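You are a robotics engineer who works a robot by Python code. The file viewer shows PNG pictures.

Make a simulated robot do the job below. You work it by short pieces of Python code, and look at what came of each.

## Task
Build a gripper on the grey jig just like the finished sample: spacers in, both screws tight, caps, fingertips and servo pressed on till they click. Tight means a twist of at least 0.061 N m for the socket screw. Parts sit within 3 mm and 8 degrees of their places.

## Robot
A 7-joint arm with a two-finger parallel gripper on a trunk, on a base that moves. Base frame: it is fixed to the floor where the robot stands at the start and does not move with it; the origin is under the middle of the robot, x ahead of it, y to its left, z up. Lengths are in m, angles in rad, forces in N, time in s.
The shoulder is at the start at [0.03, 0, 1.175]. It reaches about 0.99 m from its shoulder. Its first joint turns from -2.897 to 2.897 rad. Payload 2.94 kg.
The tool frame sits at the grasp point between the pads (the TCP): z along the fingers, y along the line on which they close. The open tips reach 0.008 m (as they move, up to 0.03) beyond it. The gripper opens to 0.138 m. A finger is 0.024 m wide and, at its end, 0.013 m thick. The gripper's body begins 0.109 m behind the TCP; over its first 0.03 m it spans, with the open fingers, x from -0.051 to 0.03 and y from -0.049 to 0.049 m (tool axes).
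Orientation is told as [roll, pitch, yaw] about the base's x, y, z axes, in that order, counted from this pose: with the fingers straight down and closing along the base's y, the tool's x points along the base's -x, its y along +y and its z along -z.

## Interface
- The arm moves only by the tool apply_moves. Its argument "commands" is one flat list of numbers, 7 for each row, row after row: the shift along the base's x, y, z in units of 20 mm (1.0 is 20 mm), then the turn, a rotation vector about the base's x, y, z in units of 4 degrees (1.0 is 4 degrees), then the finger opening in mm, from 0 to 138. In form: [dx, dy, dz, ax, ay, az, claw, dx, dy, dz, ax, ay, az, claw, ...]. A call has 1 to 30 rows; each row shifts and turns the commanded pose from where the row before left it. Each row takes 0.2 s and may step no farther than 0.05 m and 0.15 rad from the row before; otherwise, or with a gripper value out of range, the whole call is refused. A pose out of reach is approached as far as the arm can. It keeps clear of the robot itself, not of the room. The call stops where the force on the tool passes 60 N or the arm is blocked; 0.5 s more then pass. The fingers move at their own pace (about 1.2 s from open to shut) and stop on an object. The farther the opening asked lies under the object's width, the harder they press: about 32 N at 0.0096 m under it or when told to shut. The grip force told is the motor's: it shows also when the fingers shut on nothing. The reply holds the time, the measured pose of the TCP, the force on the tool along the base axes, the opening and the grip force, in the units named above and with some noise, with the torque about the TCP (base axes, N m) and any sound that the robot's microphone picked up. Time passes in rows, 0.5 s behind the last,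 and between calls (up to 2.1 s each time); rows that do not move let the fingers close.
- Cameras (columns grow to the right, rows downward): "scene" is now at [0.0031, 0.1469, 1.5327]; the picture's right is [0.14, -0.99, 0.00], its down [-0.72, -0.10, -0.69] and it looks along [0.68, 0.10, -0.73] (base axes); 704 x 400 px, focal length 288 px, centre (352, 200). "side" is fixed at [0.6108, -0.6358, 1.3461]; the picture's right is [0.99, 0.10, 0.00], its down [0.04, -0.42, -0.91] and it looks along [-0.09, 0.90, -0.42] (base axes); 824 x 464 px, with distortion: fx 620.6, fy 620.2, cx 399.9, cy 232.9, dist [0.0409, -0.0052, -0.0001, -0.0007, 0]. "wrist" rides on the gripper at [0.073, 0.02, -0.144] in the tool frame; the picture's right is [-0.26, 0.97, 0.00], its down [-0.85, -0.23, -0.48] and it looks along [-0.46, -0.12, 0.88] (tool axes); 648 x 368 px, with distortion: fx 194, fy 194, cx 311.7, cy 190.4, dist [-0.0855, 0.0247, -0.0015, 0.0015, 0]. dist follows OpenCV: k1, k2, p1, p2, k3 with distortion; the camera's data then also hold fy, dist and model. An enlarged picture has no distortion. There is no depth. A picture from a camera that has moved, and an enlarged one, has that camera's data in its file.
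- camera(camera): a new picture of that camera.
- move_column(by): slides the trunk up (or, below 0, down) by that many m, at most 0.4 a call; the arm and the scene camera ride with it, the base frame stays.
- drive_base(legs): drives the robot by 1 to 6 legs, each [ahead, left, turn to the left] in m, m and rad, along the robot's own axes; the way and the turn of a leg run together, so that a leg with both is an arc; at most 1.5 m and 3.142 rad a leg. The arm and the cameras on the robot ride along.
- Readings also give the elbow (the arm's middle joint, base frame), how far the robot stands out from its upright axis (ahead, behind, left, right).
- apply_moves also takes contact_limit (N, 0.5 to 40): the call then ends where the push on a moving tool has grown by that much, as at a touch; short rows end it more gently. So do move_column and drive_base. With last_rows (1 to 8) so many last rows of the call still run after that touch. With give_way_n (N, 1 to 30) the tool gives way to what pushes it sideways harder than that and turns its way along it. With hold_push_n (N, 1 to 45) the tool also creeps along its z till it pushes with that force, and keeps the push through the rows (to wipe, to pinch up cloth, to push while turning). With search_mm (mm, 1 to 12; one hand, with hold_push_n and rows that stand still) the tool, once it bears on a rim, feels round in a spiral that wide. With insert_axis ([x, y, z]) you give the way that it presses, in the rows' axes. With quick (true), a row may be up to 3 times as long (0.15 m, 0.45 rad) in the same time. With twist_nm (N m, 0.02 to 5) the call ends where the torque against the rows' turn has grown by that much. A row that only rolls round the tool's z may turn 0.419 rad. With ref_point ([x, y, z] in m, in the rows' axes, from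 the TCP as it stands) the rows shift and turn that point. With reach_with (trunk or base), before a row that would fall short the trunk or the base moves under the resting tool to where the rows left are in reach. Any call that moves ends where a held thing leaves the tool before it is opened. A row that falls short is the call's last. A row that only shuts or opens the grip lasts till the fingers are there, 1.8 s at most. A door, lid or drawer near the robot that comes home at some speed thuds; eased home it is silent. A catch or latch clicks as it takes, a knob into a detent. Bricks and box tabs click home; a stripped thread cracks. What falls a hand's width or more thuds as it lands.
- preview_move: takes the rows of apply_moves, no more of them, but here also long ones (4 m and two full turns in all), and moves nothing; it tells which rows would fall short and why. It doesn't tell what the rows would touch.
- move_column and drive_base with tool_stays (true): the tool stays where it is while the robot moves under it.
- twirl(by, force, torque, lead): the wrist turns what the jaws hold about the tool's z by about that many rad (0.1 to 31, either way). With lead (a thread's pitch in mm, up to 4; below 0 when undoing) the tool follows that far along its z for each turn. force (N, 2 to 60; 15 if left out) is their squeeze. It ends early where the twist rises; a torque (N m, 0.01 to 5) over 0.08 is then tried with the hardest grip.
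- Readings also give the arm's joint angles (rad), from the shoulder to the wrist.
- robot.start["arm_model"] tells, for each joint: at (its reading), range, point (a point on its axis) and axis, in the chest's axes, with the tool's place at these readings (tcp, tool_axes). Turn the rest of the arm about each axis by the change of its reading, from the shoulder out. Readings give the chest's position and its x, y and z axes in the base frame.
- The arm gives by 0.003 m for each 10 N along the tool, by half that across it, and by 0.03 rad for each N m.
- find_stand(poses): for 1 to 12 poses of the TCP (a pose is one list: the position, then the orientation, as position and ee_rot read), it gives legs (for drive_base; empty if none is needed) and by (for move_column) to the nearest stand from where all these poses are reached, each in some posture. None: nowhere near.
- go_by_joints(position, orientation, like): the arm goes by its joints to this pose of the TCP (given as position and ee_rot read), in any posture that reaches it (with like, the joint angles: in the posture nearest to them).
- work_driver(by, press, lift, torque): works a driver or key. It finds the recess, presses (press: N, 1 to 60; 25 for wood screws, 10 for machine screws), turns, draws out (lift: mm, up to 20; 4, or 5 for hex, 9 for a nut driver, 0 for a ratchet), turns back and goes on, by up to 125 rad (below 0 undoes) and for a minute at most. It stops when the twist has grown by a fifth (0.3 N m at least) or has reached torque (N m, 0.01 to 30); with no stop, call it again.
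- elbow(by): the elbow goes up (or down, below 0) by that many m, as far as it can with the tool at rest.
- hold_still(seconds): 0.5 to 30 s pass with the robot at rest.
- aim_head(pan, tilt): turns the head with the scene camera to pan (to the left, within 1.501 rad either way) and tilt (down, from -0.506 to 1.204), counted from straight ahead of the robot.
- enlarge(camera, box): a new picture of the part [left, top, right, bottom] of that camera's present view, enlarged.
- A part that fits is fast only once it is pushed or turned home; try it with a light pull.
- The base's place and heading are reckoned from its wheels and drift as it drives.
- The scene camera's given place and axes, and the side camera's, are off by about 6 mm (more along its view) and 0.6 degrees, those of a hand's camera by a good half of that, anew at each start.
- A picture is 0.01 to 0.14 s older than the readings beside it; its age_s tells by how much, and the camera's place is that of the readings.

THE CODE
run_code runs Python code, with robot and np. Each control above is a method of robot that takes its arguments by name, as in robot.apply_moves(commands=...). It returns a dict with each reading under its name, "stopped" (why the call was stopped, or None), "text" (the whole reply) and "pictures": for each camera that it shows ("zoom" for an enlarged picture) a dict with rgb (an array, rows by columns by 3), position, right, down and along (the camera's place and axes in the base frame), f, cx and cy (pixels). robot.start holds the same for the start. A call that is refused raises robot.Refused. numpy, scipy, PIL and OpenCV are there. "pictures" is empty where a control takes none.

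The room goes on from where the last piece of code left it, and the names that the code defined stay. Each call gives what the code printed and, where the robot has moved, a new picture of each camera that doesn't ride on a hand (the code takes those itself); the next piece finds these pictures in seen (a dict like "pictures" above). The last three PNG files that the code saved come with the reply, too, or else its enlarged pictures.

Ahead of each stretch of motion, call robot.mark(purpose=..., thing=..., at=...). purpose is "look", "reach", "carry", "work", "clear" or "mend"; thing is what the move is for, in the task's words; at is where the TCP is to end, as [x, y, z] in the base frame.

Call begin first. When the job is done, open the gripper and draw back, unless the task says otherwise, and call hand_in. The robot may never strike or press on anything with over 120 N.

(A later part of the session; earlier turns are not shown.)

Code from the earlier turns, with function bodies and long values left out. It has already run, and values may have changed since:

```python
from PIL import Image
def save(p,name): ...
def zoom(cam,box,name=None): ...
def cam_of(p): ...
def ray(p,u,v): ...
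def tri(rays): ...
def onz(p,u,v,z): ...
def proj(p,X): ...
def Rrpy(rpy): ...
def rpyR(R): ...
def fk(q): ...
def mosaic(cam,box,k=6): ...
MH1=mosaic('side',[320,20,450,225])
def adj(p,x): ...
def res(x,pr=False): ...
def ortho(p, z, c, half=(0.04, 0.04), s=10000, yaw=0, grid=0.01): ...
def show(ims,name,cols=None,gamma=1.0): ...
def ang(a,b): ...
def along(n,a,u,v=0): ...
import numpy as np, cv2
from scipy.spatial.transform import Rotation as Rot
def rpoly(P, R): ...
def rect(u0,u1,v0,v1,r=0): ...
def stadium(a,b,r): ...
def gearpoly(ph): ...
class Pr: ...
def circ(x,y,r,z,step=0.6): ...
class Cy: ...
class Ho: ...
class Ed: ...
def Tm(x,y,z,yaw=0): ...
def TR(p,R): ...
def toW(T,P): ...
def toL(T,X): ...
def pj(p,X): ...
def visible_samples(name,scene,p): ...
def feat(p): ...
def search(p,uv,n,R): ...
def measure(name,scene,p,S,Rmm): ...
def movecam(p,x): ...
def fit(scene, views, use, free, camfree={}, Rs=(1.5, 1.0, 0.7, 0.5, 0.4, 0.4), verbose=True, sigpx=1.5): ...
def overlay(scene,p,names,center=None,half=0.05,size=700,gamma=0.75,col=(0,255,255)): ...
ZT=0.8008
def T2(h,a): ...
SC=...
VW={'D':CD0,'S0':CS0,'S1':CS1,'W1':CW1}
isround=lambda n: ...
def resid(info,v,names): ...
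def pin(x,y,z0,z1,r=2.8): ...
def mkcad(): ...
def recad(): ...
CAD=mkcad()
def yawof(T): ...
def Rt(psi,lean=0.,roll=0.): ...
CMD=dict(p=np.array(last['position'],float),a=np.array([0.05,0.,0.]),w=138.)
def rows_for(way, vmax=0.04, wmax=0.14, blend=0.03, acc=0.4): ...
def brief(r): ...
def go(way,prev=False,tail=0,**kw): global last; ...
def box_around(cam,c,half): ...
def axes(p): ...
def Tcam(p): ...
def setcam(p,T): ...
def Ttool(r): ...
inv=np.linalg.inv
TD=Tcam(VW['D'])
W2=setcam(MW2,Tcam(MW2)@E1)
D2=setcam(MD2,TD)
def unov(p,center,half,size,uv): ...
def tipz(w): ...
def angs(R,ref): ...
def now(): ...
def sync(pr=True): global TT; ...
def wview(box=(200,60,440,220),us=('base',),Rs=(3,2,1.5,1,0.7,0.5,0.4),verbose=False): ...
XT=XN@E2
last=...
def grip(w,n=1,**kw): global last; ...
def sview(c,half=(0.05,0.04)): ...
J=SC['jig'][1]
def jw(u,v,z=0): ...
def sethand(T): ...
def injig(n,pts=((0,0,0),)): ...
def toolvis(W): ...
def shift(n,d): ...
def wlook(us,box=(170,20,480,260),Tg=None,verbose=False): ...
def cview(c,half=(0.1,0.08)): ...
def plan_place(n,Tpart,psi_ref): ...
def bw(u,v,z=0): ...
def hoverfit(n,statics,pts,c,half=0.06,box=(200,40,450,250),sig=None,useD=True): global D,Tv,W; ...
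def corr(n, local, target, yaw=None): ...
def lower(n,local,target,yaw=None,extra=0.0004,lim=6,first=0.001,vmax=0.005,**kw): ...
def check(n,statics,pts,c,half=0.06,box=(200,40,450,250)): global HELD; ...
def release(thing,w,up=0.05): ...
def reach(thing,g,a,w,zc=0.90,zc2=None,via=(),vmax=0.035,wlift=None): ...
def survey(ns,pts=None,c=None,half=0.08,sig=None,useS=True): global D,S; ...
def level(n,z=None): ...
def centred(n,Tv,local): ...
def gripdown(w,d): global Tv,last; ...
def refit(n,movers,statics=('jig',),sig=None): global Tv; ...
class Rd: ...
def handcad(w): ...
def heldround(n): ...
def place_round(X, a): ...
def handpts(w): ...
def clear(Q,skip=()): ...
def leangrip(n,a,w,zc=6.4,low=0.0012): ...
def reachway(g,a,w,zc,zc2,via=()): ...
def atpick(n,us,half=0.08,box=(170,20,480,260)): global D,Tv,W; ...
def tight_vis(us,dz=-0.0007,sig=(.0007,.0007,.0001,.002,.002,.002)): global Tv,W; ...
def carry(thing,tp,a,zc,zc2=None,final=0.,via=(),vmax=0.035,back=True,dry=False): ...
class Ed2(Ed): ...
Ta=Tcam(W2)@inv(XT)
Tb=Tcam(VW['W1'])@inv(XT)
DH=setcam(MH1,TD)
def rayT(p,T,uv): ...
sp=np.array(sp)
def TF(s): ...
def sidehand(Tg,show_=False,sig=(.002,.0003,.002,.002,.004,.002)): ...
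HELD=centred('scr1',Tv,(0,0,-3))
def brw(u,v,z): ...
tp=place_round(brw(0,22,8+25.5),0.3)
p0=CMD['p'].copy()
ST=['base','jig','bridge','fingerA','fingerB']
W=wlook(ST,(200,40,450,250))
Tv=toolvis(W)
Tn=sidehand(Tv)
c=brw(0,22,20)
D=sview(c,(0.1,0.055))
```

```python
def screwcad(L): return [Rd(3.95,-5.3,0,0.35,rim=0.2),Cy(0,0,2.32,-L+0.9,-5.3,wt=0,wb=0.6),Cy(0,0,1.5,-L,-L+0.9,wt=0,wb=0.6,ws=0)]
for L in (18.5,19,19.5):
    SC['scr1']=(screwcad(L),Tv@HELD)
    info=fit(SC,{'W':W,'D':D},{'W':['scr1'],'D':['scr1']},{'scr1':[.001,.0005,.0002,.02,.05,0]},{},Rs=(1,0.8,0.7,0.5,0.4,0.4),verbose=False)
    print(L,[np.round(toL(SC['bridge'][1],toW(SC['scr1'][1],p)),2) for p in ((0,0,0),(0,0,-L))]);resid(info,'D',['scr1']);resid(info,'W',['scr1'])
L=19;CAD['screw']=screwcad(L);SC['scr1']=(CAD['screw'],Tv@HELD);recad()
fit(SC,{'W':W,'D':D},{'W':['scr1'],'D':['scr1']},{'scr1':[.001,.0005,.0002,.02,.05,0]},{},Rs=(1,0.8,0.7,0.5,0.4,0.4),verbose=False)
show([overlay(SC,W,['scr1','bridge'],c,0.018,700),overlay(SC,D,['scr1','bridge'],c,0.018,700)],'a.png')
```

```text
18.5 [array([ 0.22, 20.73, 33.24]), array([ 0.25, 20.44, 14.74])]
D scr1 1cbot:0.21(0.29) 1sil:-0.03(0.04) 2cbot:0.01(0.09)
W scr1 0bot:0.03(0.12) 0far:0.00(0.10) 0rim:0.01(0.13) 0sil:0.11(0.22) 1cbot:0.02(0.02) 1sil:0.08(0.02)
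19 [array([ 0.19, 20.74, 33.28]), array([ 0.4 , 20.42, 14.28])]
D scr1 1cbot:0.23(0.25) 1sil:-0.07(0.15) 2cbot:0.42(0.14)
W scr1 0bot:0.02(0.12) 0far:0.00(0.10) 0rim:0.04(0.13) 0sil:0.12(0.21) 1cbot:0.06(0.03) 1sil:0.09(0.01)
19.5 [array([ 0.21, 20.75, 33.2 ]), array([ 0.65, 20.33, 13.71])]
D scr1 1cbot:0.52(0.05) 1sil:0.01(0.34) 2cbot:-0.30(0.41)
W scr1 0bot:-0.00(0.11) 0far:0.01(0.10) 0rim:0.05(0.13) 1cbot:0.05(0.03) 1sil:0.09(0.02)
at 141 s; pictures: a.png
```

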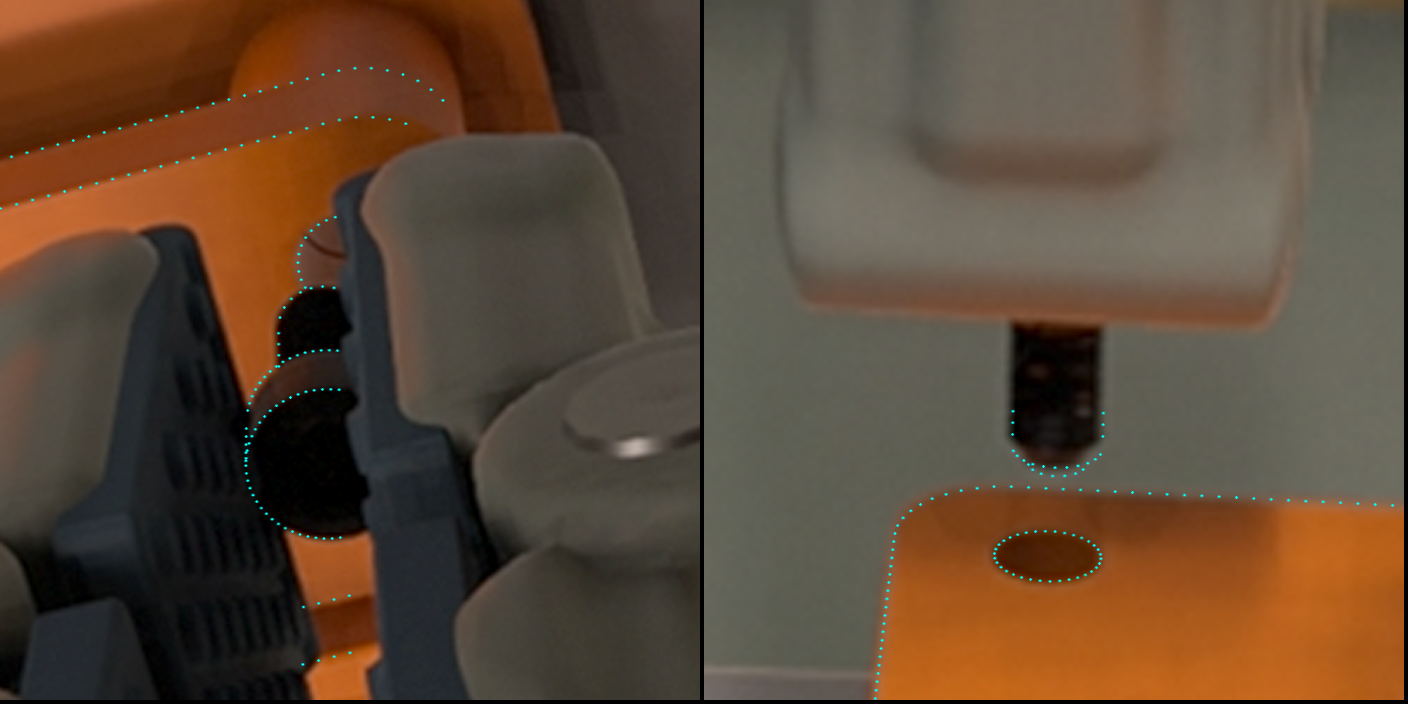

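```python
L=18.5;CAD['screw']=screwcad(L);SC['scr1']=(CAD['screw'],Tv@HELD);recad()
fit(SC,{'W':W,'D':D},{'W':['scr1'],'D':['scr1']},{'scr1':[.001,.0005,.0002,.02,.05,0]},{},Rs=(1,0.8,0.7,0.5,0.4,0.4),verbose=False)
HELD=inv(Tv)@SC['scr1'][1]
T0=Tv.copy();pc=CMD['p'].copy()
lower('scr1',(0,0,-14),brw(0,22,4.5),None,first=0.003,extra=0.003,lim=3,vmax=0.003)
def screwlook(n,v):
    global W,D,Tv
    W=wlook(ST,(200,40,450,250),Tg=None);Tv=toolvis(W);Tn=sidehand(Tv)
    SC[n]=(CAD['screw'],Tv@HELD);c=brw(0,v,14);D=sview(c,(0.1,0.055))
    fit(SC,{'W':W},{'W':[n]},{n:[.0003,.0005,.001,.0,.0,0]},{},Rs=(1,0.8,0.7,0.5,0.4,0.4),verbose=False)
    print([np.round(toL(SC['bridge'][1],toW(SC[n][1],p)),2) for p in ((0,0,0),(0,0,-L))])
    show([overlay(SC,W,[n,'bridge'],c,0.025,700),overlay(SC,D,[n,'bridge'],c,0.025,700)],'a.png')
if last['stopped']: CMD['p']=CMD['p']+[-0.0015,0.0005,0.0007]
screwlook('scr1',22)
```

```text
correction [ -0.34   1.5  -14.74] 0.0
t 143.2 pos [0.5684, 0.3107, 0.8752] err mm [ 0.7 -0.4 -0.6] rot err [ 0.    0.   -0.41] F [-0.9, -0.5, 1.4] Tq [0.04, -0.01, 0.0] w 0.0073 gf 31.4 stop None {}
   > joints allow a turn about the tool's z of: [4.014, -4.189]
tool vis [567.49 308.75 876.41] [-0.03 -0.03  0.65] cmd [567.67 311.06 875.79] [0.3 0.  0. ] rep [568.75 310.14 875.36] [-0.15 -0.12 -0.03]
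side tool [567.6  308.77 877.52] [-0.04 -0.05  0.64]
[array([-0.11, 21.53, 16.35]), array([-0.11, 21.52, -2.15])]
at 143 s; pictures: scene, side, a.png
```

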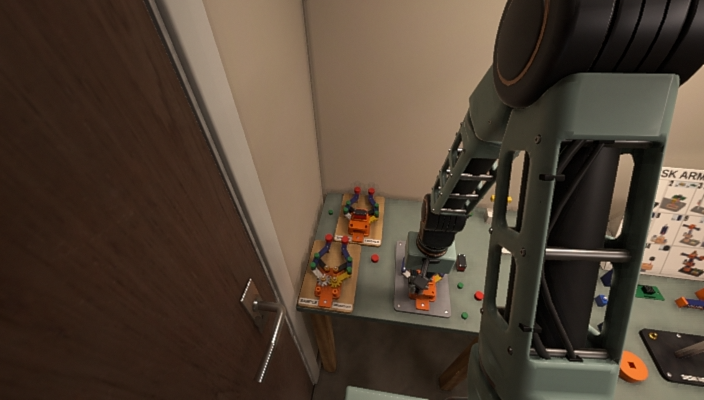

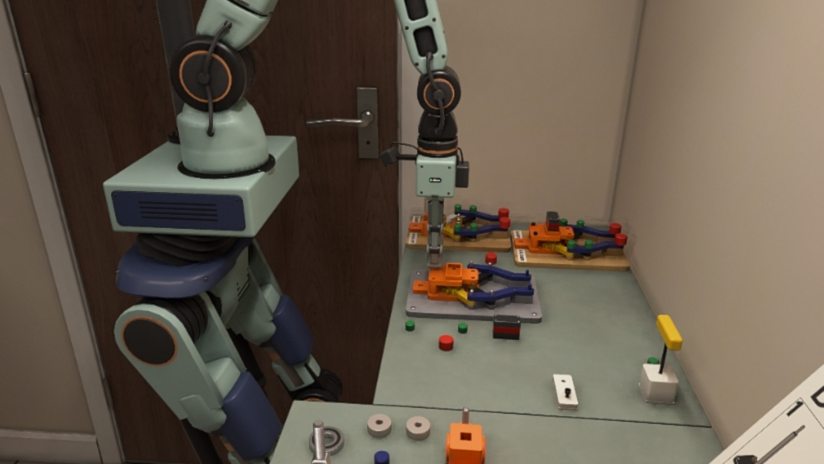

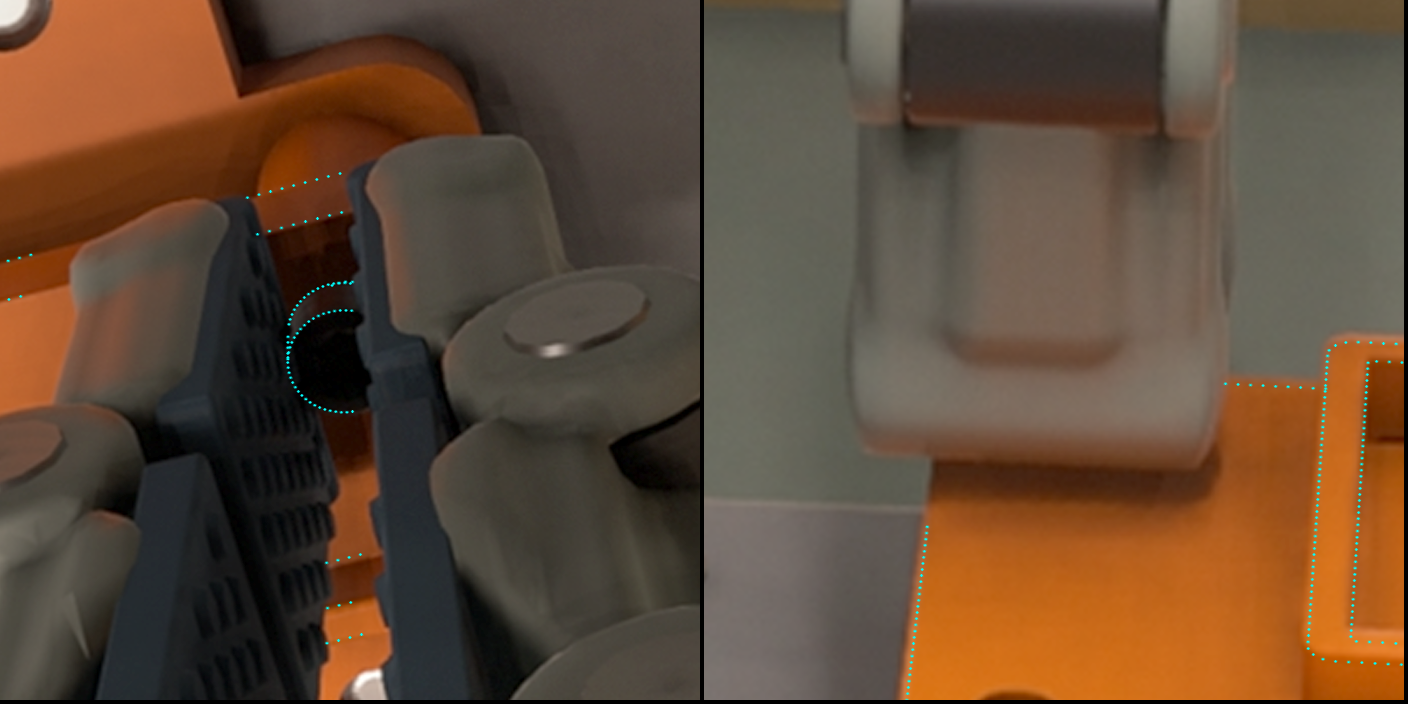

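```python
release('screw',14)
CMD['p']+=np.array([-0.0003,-0.0007,0])
g=SC['scr2'][1][:3,3]+[0,0,-0.0055+tipz(8)];print(g)
reach('second screw',g,0,17,zc=0.905,zc2=0.885)
W=wlook([],(200,40,450,250));Tn=sidehand(TR(CMD['p'],Rt(*CMD['a'])))
tight_vis(['scr2'],dz=Tn[2,3]-CMD['p'][2]);print(toL(Tv,SC['scr2'][1][:3,3]),tipz(8))
show([overlay(SC,W,['scr2'],SC['scr2'][1][:3,3],0.03,500)],'a.png')
level('scr1')
survey(['base','bridge','scr1'],sig=[.001,.001,.002,.003,.003,.01],useS=True,c=jw(35,0,30),half=0.045)
```

```text
t 143.9 pos [0.5685, 0.3107, 0.8751] err mm [ 0.8 -0.4 -0.7] rot err [0.11 0.12 0.1 ] F [1.2, -0.2, 0.1] Tq [-0.02, -0.02, -0.03] w 0.013 gf 0.1 stop None {'mean force': [-0.17, -0.22, 0.65]}
   > mean force: [-0.17, -0.22, 0.65]
   > joints allow a turn about the tool's z of: [4.014, -4.189]
[0.7553 0.0311 0.8463]
t 147.2 pos [0.7561, 0.0325, 0.8445] err mm [ 0.8  1.4 -1.8] rot err [0.   0.11 0.  ] F [0.2, -0.5, -0.6] Tq [-0.02, -0.02, 0.01] w 0.0159 gf 0.0 stop None {'mean force': [-0.14, -0.07, -0.27]}
   > mean force: [-0.14, -0.07, -0.27]
   > joints allow a turn about the tool's z of: [4.014, -3.142]
side tool [754.98  31.23 846.38] [-0.   -0.06  0.01]
tool vis [754.67  31.89 846.3 ] [ 0.02 -0.05  0.05] cmd [755.26  31.13 846.27] [0. 0. 0.] rep [757.43  33.22 845.57] [-0.01 -0.07 -0.14]
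[-0.6076 -0.7847 23.5915] 0.02906591658786111
base in jig: [[-0.13, 0.36, -0.11], [72.87, 0.4, -0.08]] yaw/pitch/roll [ 0.03 -0.02 -0.08]
bridge in jig: [[22.77, 22.89, 26.35], [22.44, -21.11, 26.33], [87.6, 0.41, 25.89]] yaw/pitch/roll [-0.42  0.4   0.04]
scr1 in jig: [[22.76, 22.38, 42.43]] yaw/pitch/roll [-0.42  0.   -0.  ]
at 147 s; pictures: scene, side, a.png, b.png
```

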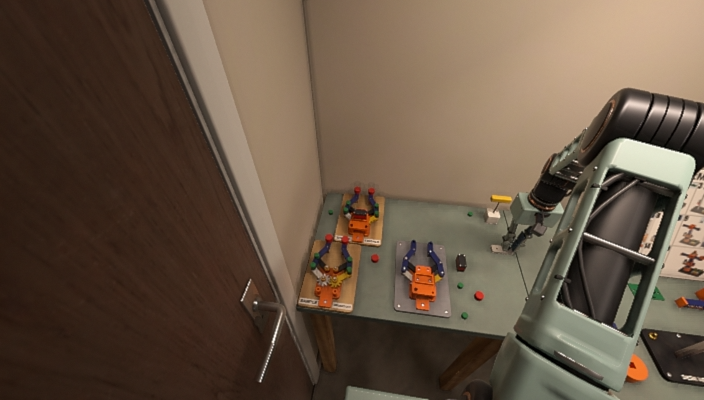

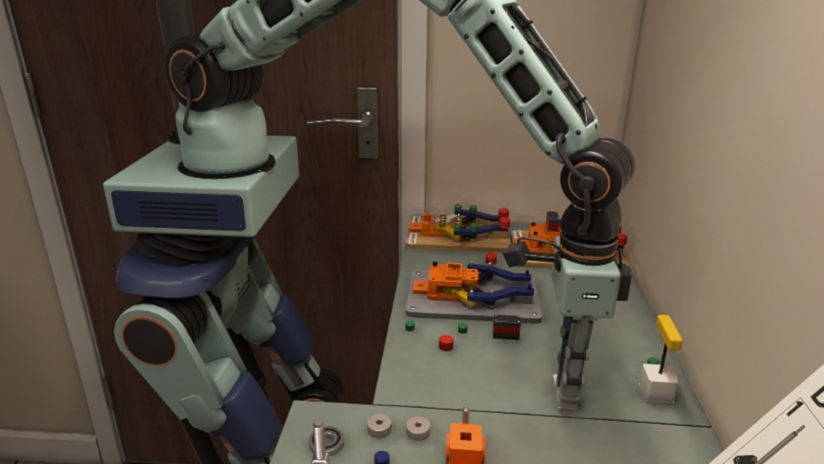

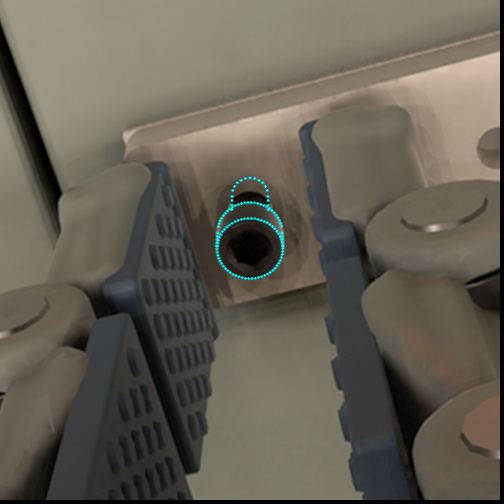

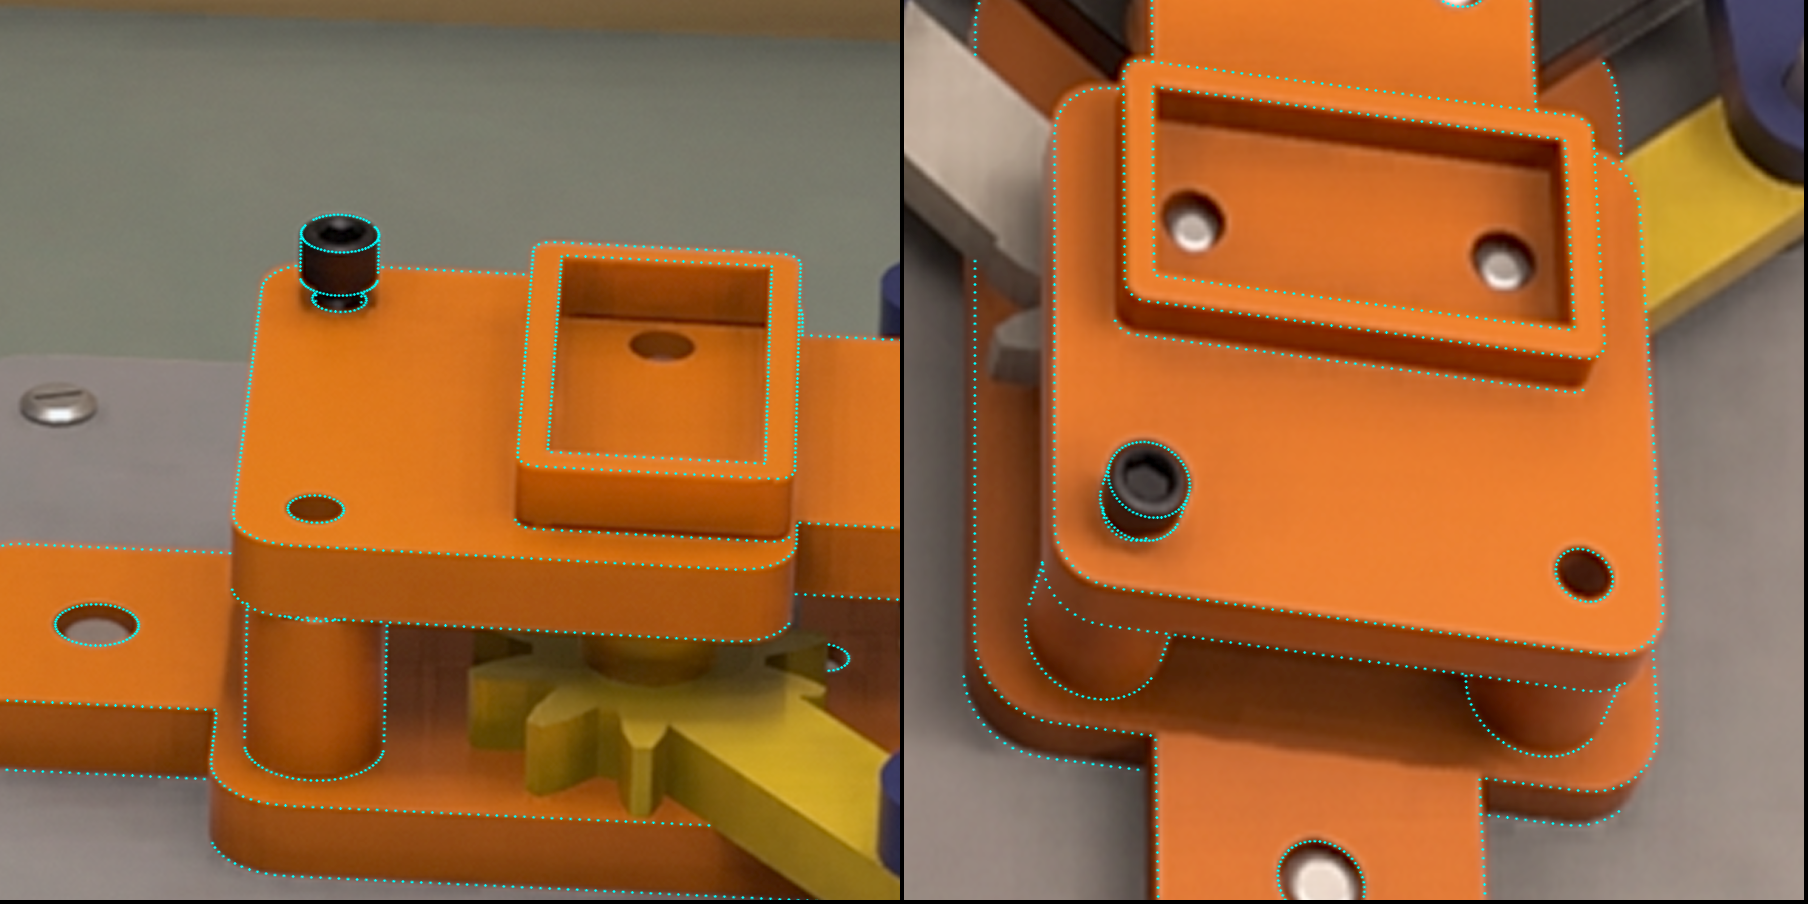

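```python
gripdown(1,[0,-0.0005,-0.0003]);HELD=centred('scr2',Tv,(0,0,-3))
tgt=(brw(0,-22,8)*0.4+bw(23,-22,34.3)*0.6)
tp=place_round(tgt+[0,0,0.0235],0.3)
p0=CMD['p'].copy();robot.mark(purpose='carry',thing='second screw',at=(tp-[0,0,0.0155]).tolist())
go([(p0+[0,0,0.022],),(p0+[0,0,0.065],),(tp+[0,0,0.02],0.3),(tp,)],tail=3,vmax=0.03,blend=0.02,acc=0.3)
ST=['base','jig','bridge','fingerA','fingerB','scr1']
W=wlook(ST,(200,40,450,250));Tv=toolvis(W);Tn=sidehand(Tv)
SC['scr2']=(CAD['screw'],Tv@HELD);c=brw(0,-22,20)
D=sview(c,(0.1,0.055))
fit(SC,{'W':W,'D':D},{'W':['scr2'],'D':['scr2']},{'scr2':[.001,.0005,.0004,.02,.05,0]},{},Rs=(1,0.8,0.7,0.5,0.4,0.4),verbose=False)
print([np.round(toL(J,toW(SC['scr2'][1],p)),2) for p in ((0,0,0),(0,0,-L))],toL(J,tgt))
show([overlay(SC,W,['scr2','bridge'],c,0.025,700),overlay(SC,D,['scr2','bridge'],c,0.025,700)],'a.png')
```

```text
t 148.3 pos [0.7564, 0.0318, 0.844] err mm [ 1.1  1.2 -2. ] rot err [-0.11  0.06  0.  ] F [-0.1, -0.1, 0.3] Tq [-0.03, 0.03, -0.03] w 0.0073 gf 31.8 stop None {'mean force': [-0.26, -0.13, -0.08]}
   > mean force: [-0.26, -0.13, -0.08]
   > joints allow a turn about the tool's z of: [4.014, -3.142]
t 152.2 pos [0.5674, 0.2668, 0.8911] err mm [-0.6  0.4 -0.8] rot err [-0.    0.06 -0.3 ] F [-0.5, 0.0, 0.2] Tq [-0.05, -0.04, -0.01] w 0.0073 gf 32.0 stop None {'mean force': [0.29, -0.07, -0.17]}
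   > mean force: [0.29, -0.07, -0.17]
   > joints allow a turn about the tool's z of: [4.189, -4.014]
tool vis [567.44 266.37 891.47] [-0.01  0.13 -0.41] cmd [567.97 266.37 891.86] [0.3 0.  0. ] rep [570.23 265.58 891.37] [-0.09 -0.05 -0.12]
side tool [567.64 266.38 891.13] [-0.01 -0.   -0.4 ]
[array([ 22.87, -21.32,  57.59]), array([ 22.78, -21.16,  39.09])] [ 22.7215 -21.3904  34.2683]
at 152 s; pictures: scene, side, a.png
```

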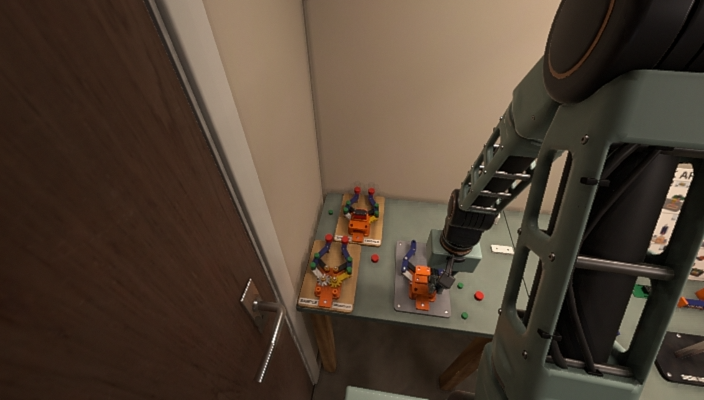

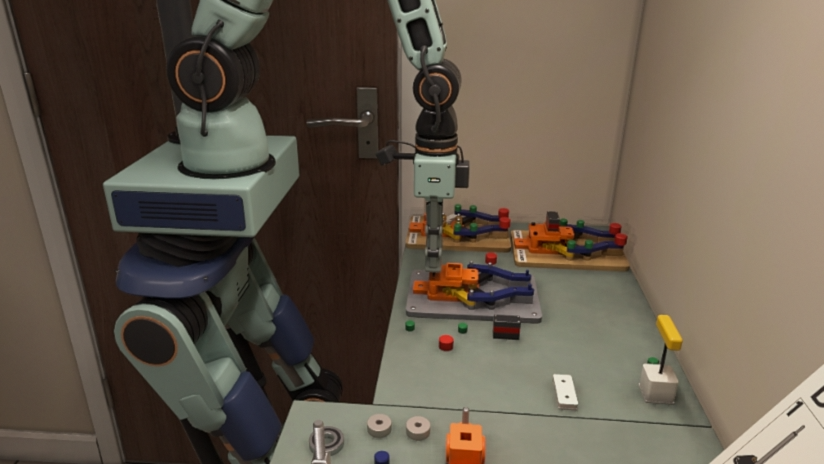

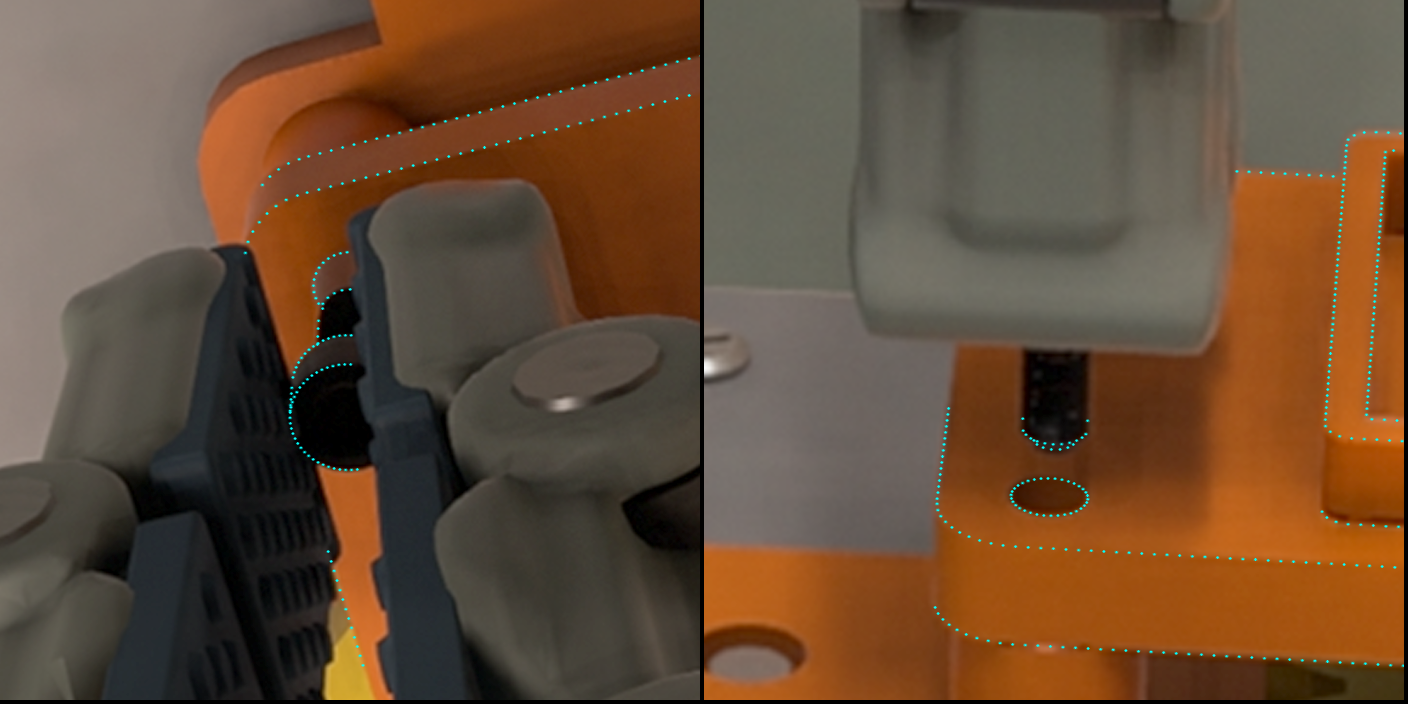

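```python
HELD=inv(Tv)@SC['scr2'][1]
lower('scr2',(0,0,-16),jw(22.75,-21.5,26.2),None,first=0.002,extra=0.0004,lim=3,vmax=0.003)
Tn=sidehand(TR(CMD['p'],Rt(*CMD['a'])));print(toL(J,(Tn@HELD)[:3,3]))
kc=np.array([0.876,0.059,0.87])
show([overlay(SC,v,[],kc,0.055,800) for v in (VW['D'],VW['S1'])],'a.png')
show([overlay(SC,v,[],kc,0.055,800) for v in (VW['S0'],VW['W1'])],'b.png')
```

```text
correction [ -0.04  -0.32 -15.39] 0.0
t 154.2 pos [0.5694, 0.2664, 0.876] err mm [ 1.5  0.4 -0.1] rot err [-0.11  0.06 -0.3 ] F [0.7, -0.8, 1.9] Tq [-0.03, 0.03, 0.01] w 0.0073 gf 31.4 stop None {}
   > joints allow a turn about the tool's z of: [4.189, -4.014]
side tool [567.33 266.   876.65] [ 0.28 -0.07 -0.02]
[ 22.6839 -21.5185  42.7628]
at 154 s; pictures: scene, side, a.png, b.png
```

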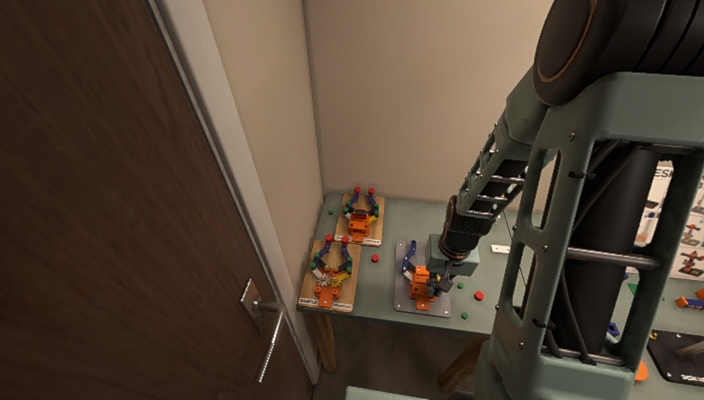

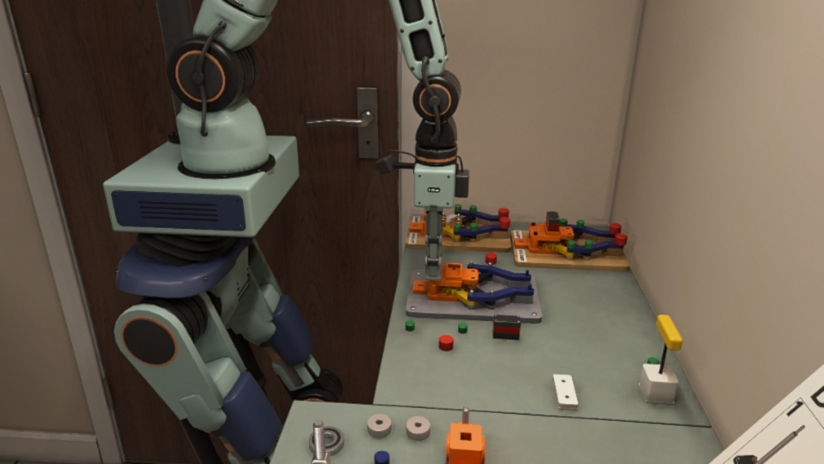

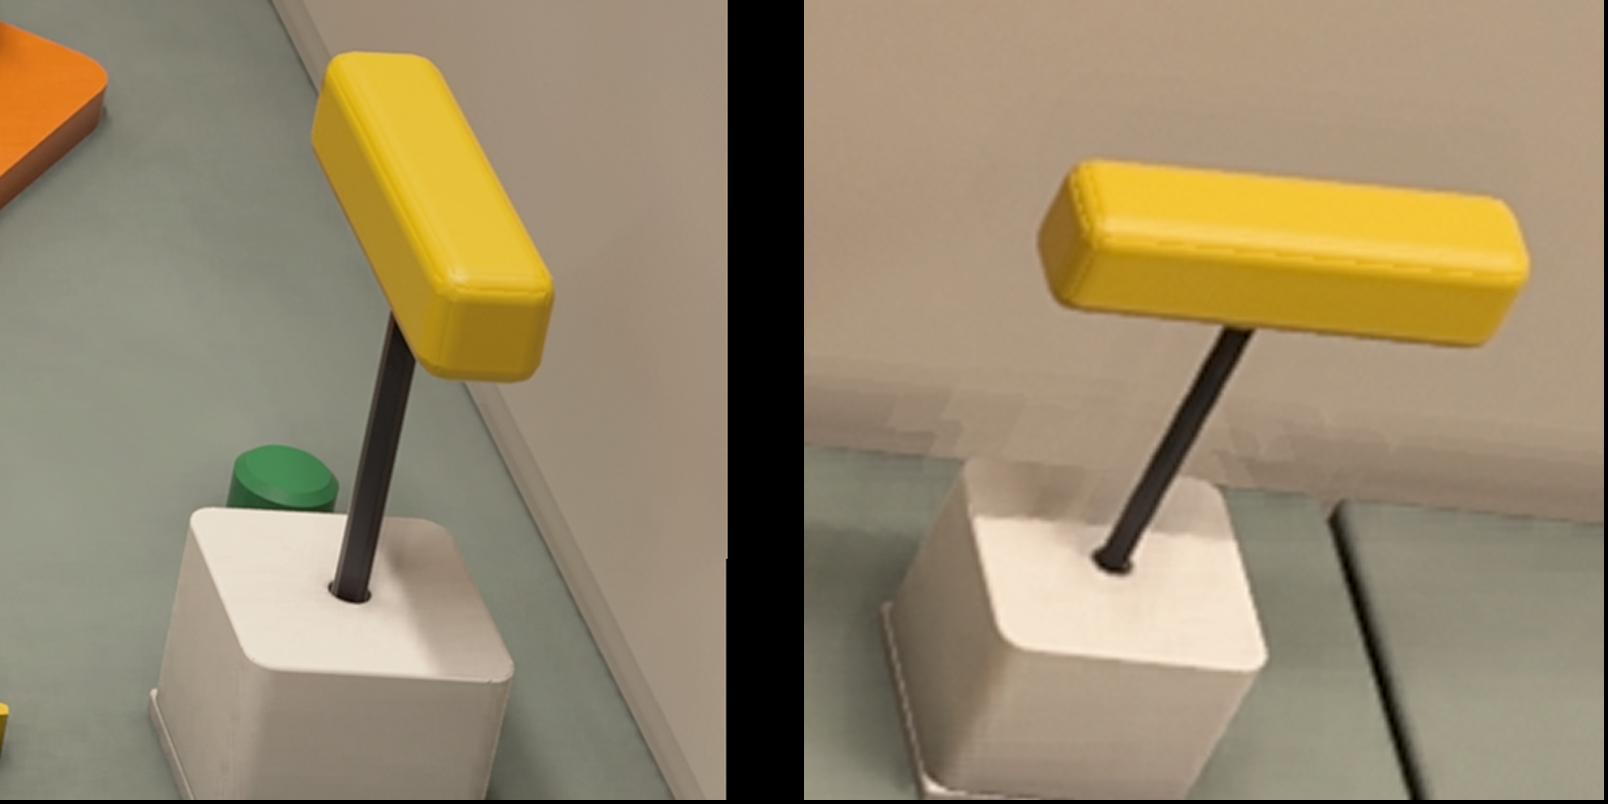

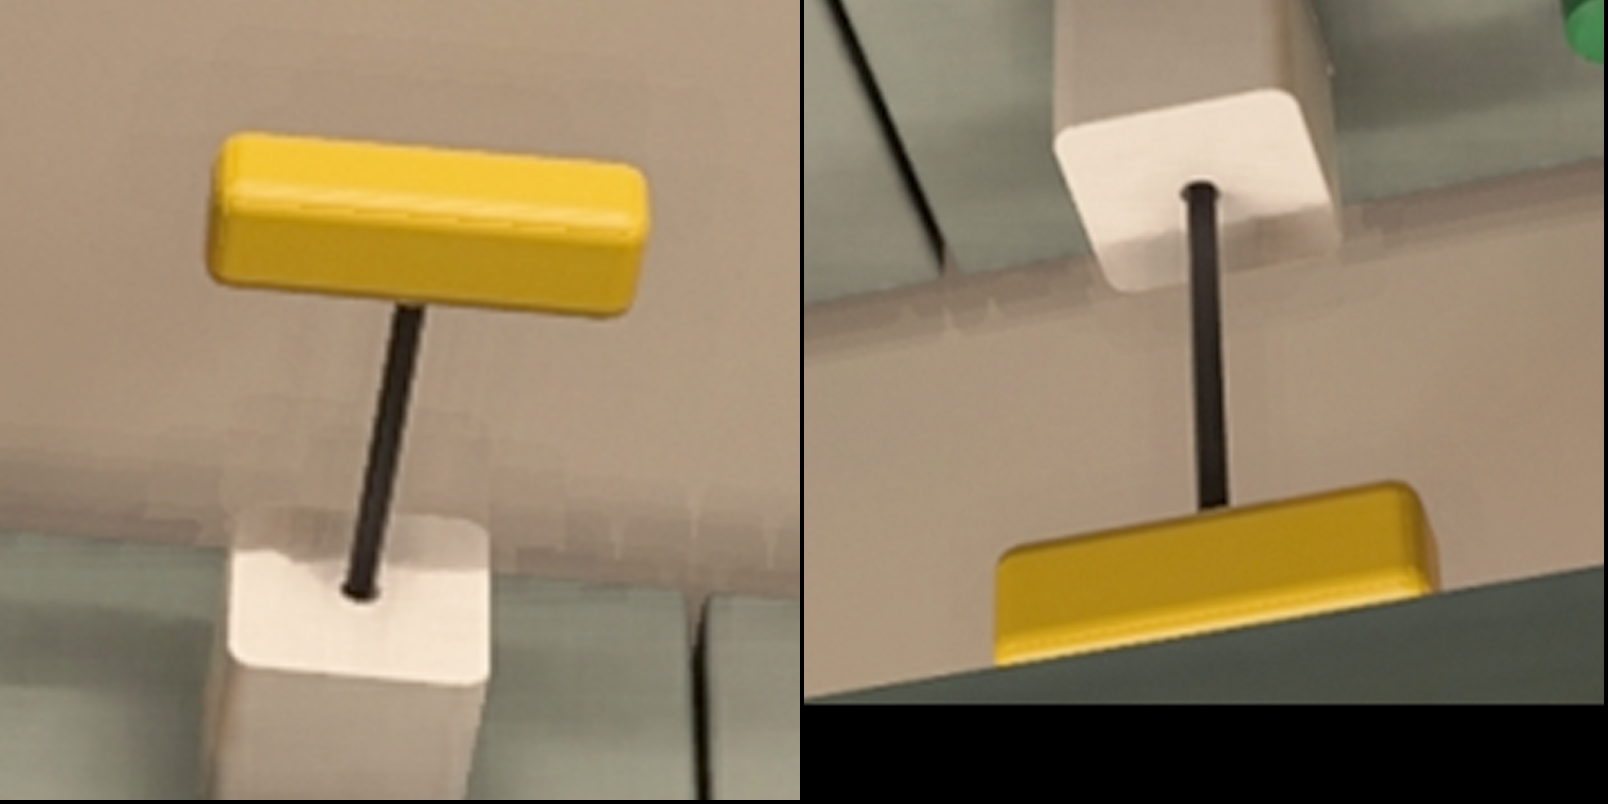

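```python
import itertools
class RB:
    def __init__(s,h,r,zc=0): s.h=np.array(h,float);s.r=r;s.c=np.array([0,0,zc],float)
    def inside(s,X): return np.linalg.norm(np.maximum(np.abs(X-s.c)-(s.h-s.r),0),axis=-1)<s.r-0.15
    def samples(s,c):
        o=[];hi=s.h-s.r;c=c-s.c
        for ax in range(3):
            b1,b2=[i for i in range(3) if i!=ax]
            for s1,s2 in itertools.product((1,-1),(1,-1)):
                p=np.zeros(3);p[b1]=s1*hi[b1];p[b2]=s2*hi[b2];t=np.zeros(3);t[ax]=1
                n=np.cross(t,c-p);n/=np.linalg.norm(n)
                if n[b1]*s1<0: n=-n
                if n[b2]*s2<0: continue
                u=np.arange(-hi[ax],hi[ax]+.01,0.6);P=p+n*s.r+u[:,None]*t+s.c
                tt=t if np.cross(n,t)@(c-p)>0 else -t
                o.append((P,np.tile(tt,(len(u),1)),1.,'ax%d'%ax))
        return o
def keycad(hl=30,hw=8,hh=8,L=88): return [RB((hl,hw,hh),3.,0),Cy(0,0,2.15,-L,-hh,wt=0,wb=0)]
CAD['block']=[Pr(rect(-18,18,-18,18,4),0,36,wb=0),Ho(0,0,2.9,36)]
SK={'key':(keycad(),Tm(0.8755,0.0595,0.897,np.radians(91))),'block':(CAD['block'],Tm(0.8752,0.0593,ZT,0.007))}
for it in range(2):
    info=fit(SK,VW,{v:['key','block'] for v in ('D','S0','S1','W1')},{'key':[.003,.003,.003,.03,.03,.05],'block':[.002,.002,.001,0,0,.03]},{},Rs=(3,2,1.5,1,0.7,0.5))
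for v in ('D','S1','S0','W1'): resid(info,v,['key','block'])
for n in SK: print(n,SK[n][1][:3,3],Rot.from_matrix(SK[n][1][:3,:3]).as_euler('ZYX',degrees=True))
show([overlay(SK,v,list(SK),kc,0.055,600) for v in (VW['D'],VW['S1'],VW['W1'])],'a.png')
```

```text
key d mm [-0.49  0.74  2.85] deg [-0.4  -0.05 -0.99] | sd [0.05 0.08 0.06] [0.1  0.08 0.12]
   block d mm [-0.29  0.57  0.05] deg [0.   0.   0.01] | sd [0.05 0.05 0.05] [0.   0.   0.24]
   key d mm [-0.01 -0.    0.01] deg [ 0.   -0.01 -0.01] | sd [0.05 0.08 0.06] [0.1  0.07 0.12]
   block d mm [-0. -0.  0.] deg [0. 0. 0.] | sd [0.05 0.05 0.05] [0.   0.   0.24]
D key 0ax0:-0.05(0.09) 0ax1:0.01(0.10) 0ax2:-0.16(0.31) 1sil:-0.01(0.06)
D block 0top:-0.14(0.14) 1hole:0.20(0.11)
S1 key 0ax0:-0.13(0.23) 0ax1:0.49(0.16) 1sil:-0.40(0.18)
S1 block 0top:-0.10(0.13) 1hole:0.45(0.13)
S0 key 0ax0:-0.24(0.27) 0ax1:0.86(0.05) 0ax2:1.14(0.07) 1sil:-0.20(0.18)
S0 block 0top:-0.05(0.19) 1hole:0.60(0.18)
W1 key 0ax0:0.04(0.22) 0ax1:-0.06(0.73) 1sil:-0.18(0.18)
W1 block 0top:-0.09(0.09) 1hole:0.49(0.22)
key [0.875  0.0602 0.8999] [90.0012  0.3941 -0.0558]
block [0.8749 0.0599 0.8009] [0.4094 0.     0.    ]
at 154 s; pictures: a.png
```

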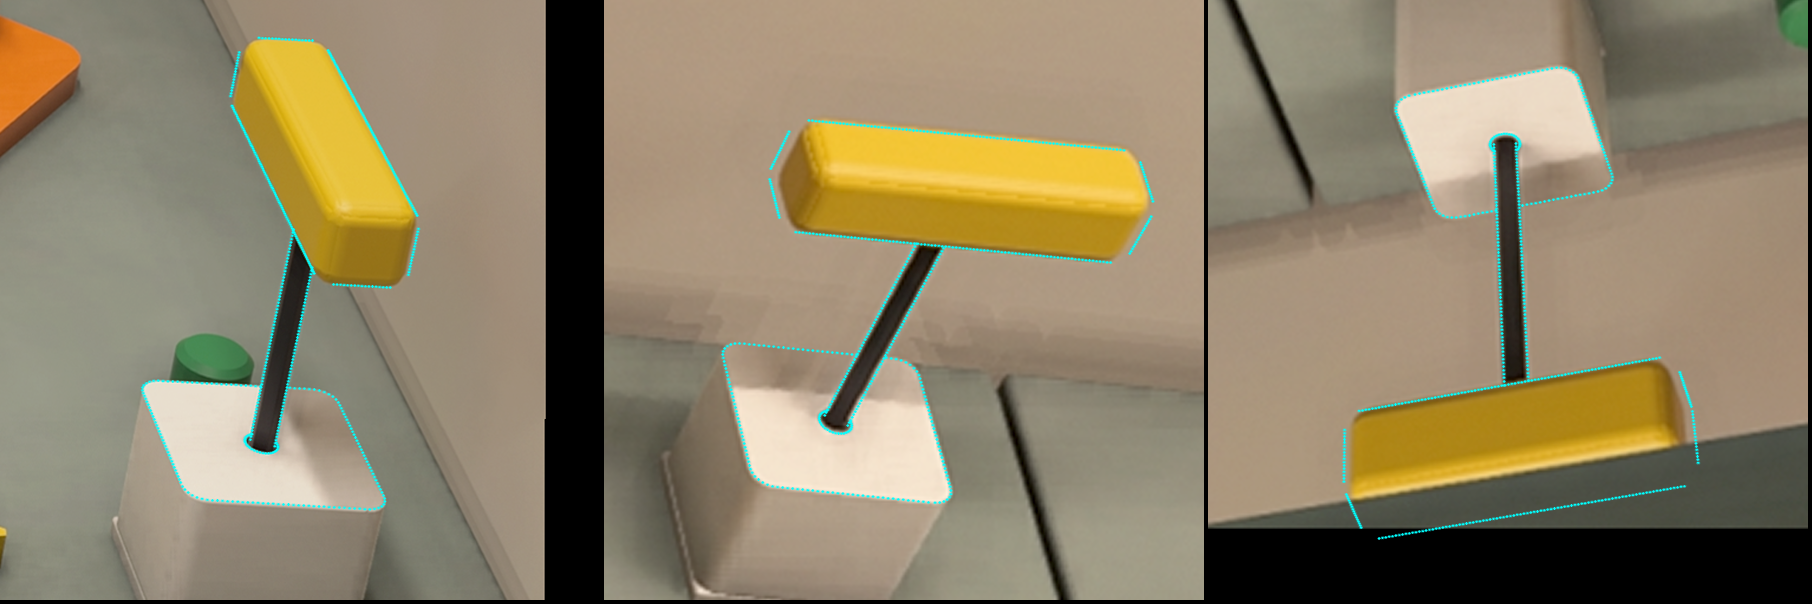

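```python
SK['key']=(keycad(29,8,8.1,95),SK['key'][1]);CAD['block']=[Pr(rect(-18.1,18.1,-18.1,18.1,4),0,36,wb=0),Ho(0,0,2.6,36)];SK['block']=(CAD['block'],SK['block'][1])
info=fit(SK,VW,{v:['key','block'] for v in ('D','S0','S1','W1')},{'key':[.003,.003,.003,.03,.03,.05],'block':[.002,.002,.001,0,0,.03]},{},Rs=(1.5,1,0.7,0.5),verbose=False)
for n in SK: SC[n]=SK[n];print(n,SK[n][1][:3,3],Rot.from_matrix(SK[n][1][:3,:3]).as_euler('ZYX',degrees=True))
KEY0=SK['key'][1].copy()
show([ortho(VW['D'],ZT,(0.925,y),(0.03,0.04),8000,0,0.005) for y in (0.06,0.2,0.35)]+[ortho(VW['S1'],ZT,(0.925,y),(0.03,0.04),8000,0,0.005) for y in (0.0,0.2,0.35)],'a.png',3)
g=KEY0[:3,3]+[0,0,0.015];p0=CMD['p'].copy()
wy=[([p0[0],p0[1],0.93],),([0.80,0.10,0.975],90.2,28),([g[0],g[1],0.965],),(g,)]
clear(rows_for(wy,vmax=0.035,blend=0.03)[1]);go(wy+[(g+[0,0,0.05],)],prev=True,vmax=0.035,blend=0.03)
```

```text
key [0.8748 0.0597 0.9001] [90.4287 -0.3034 -0.3329]
block [0.875  0.0598 0.8007] [0.3082 0.     0.    ]
clearance mm {'wallx': 1.1, 'key': 0.8}
19 rows every row is in reach
at 154 s; pictures: scene, side, a.png
```

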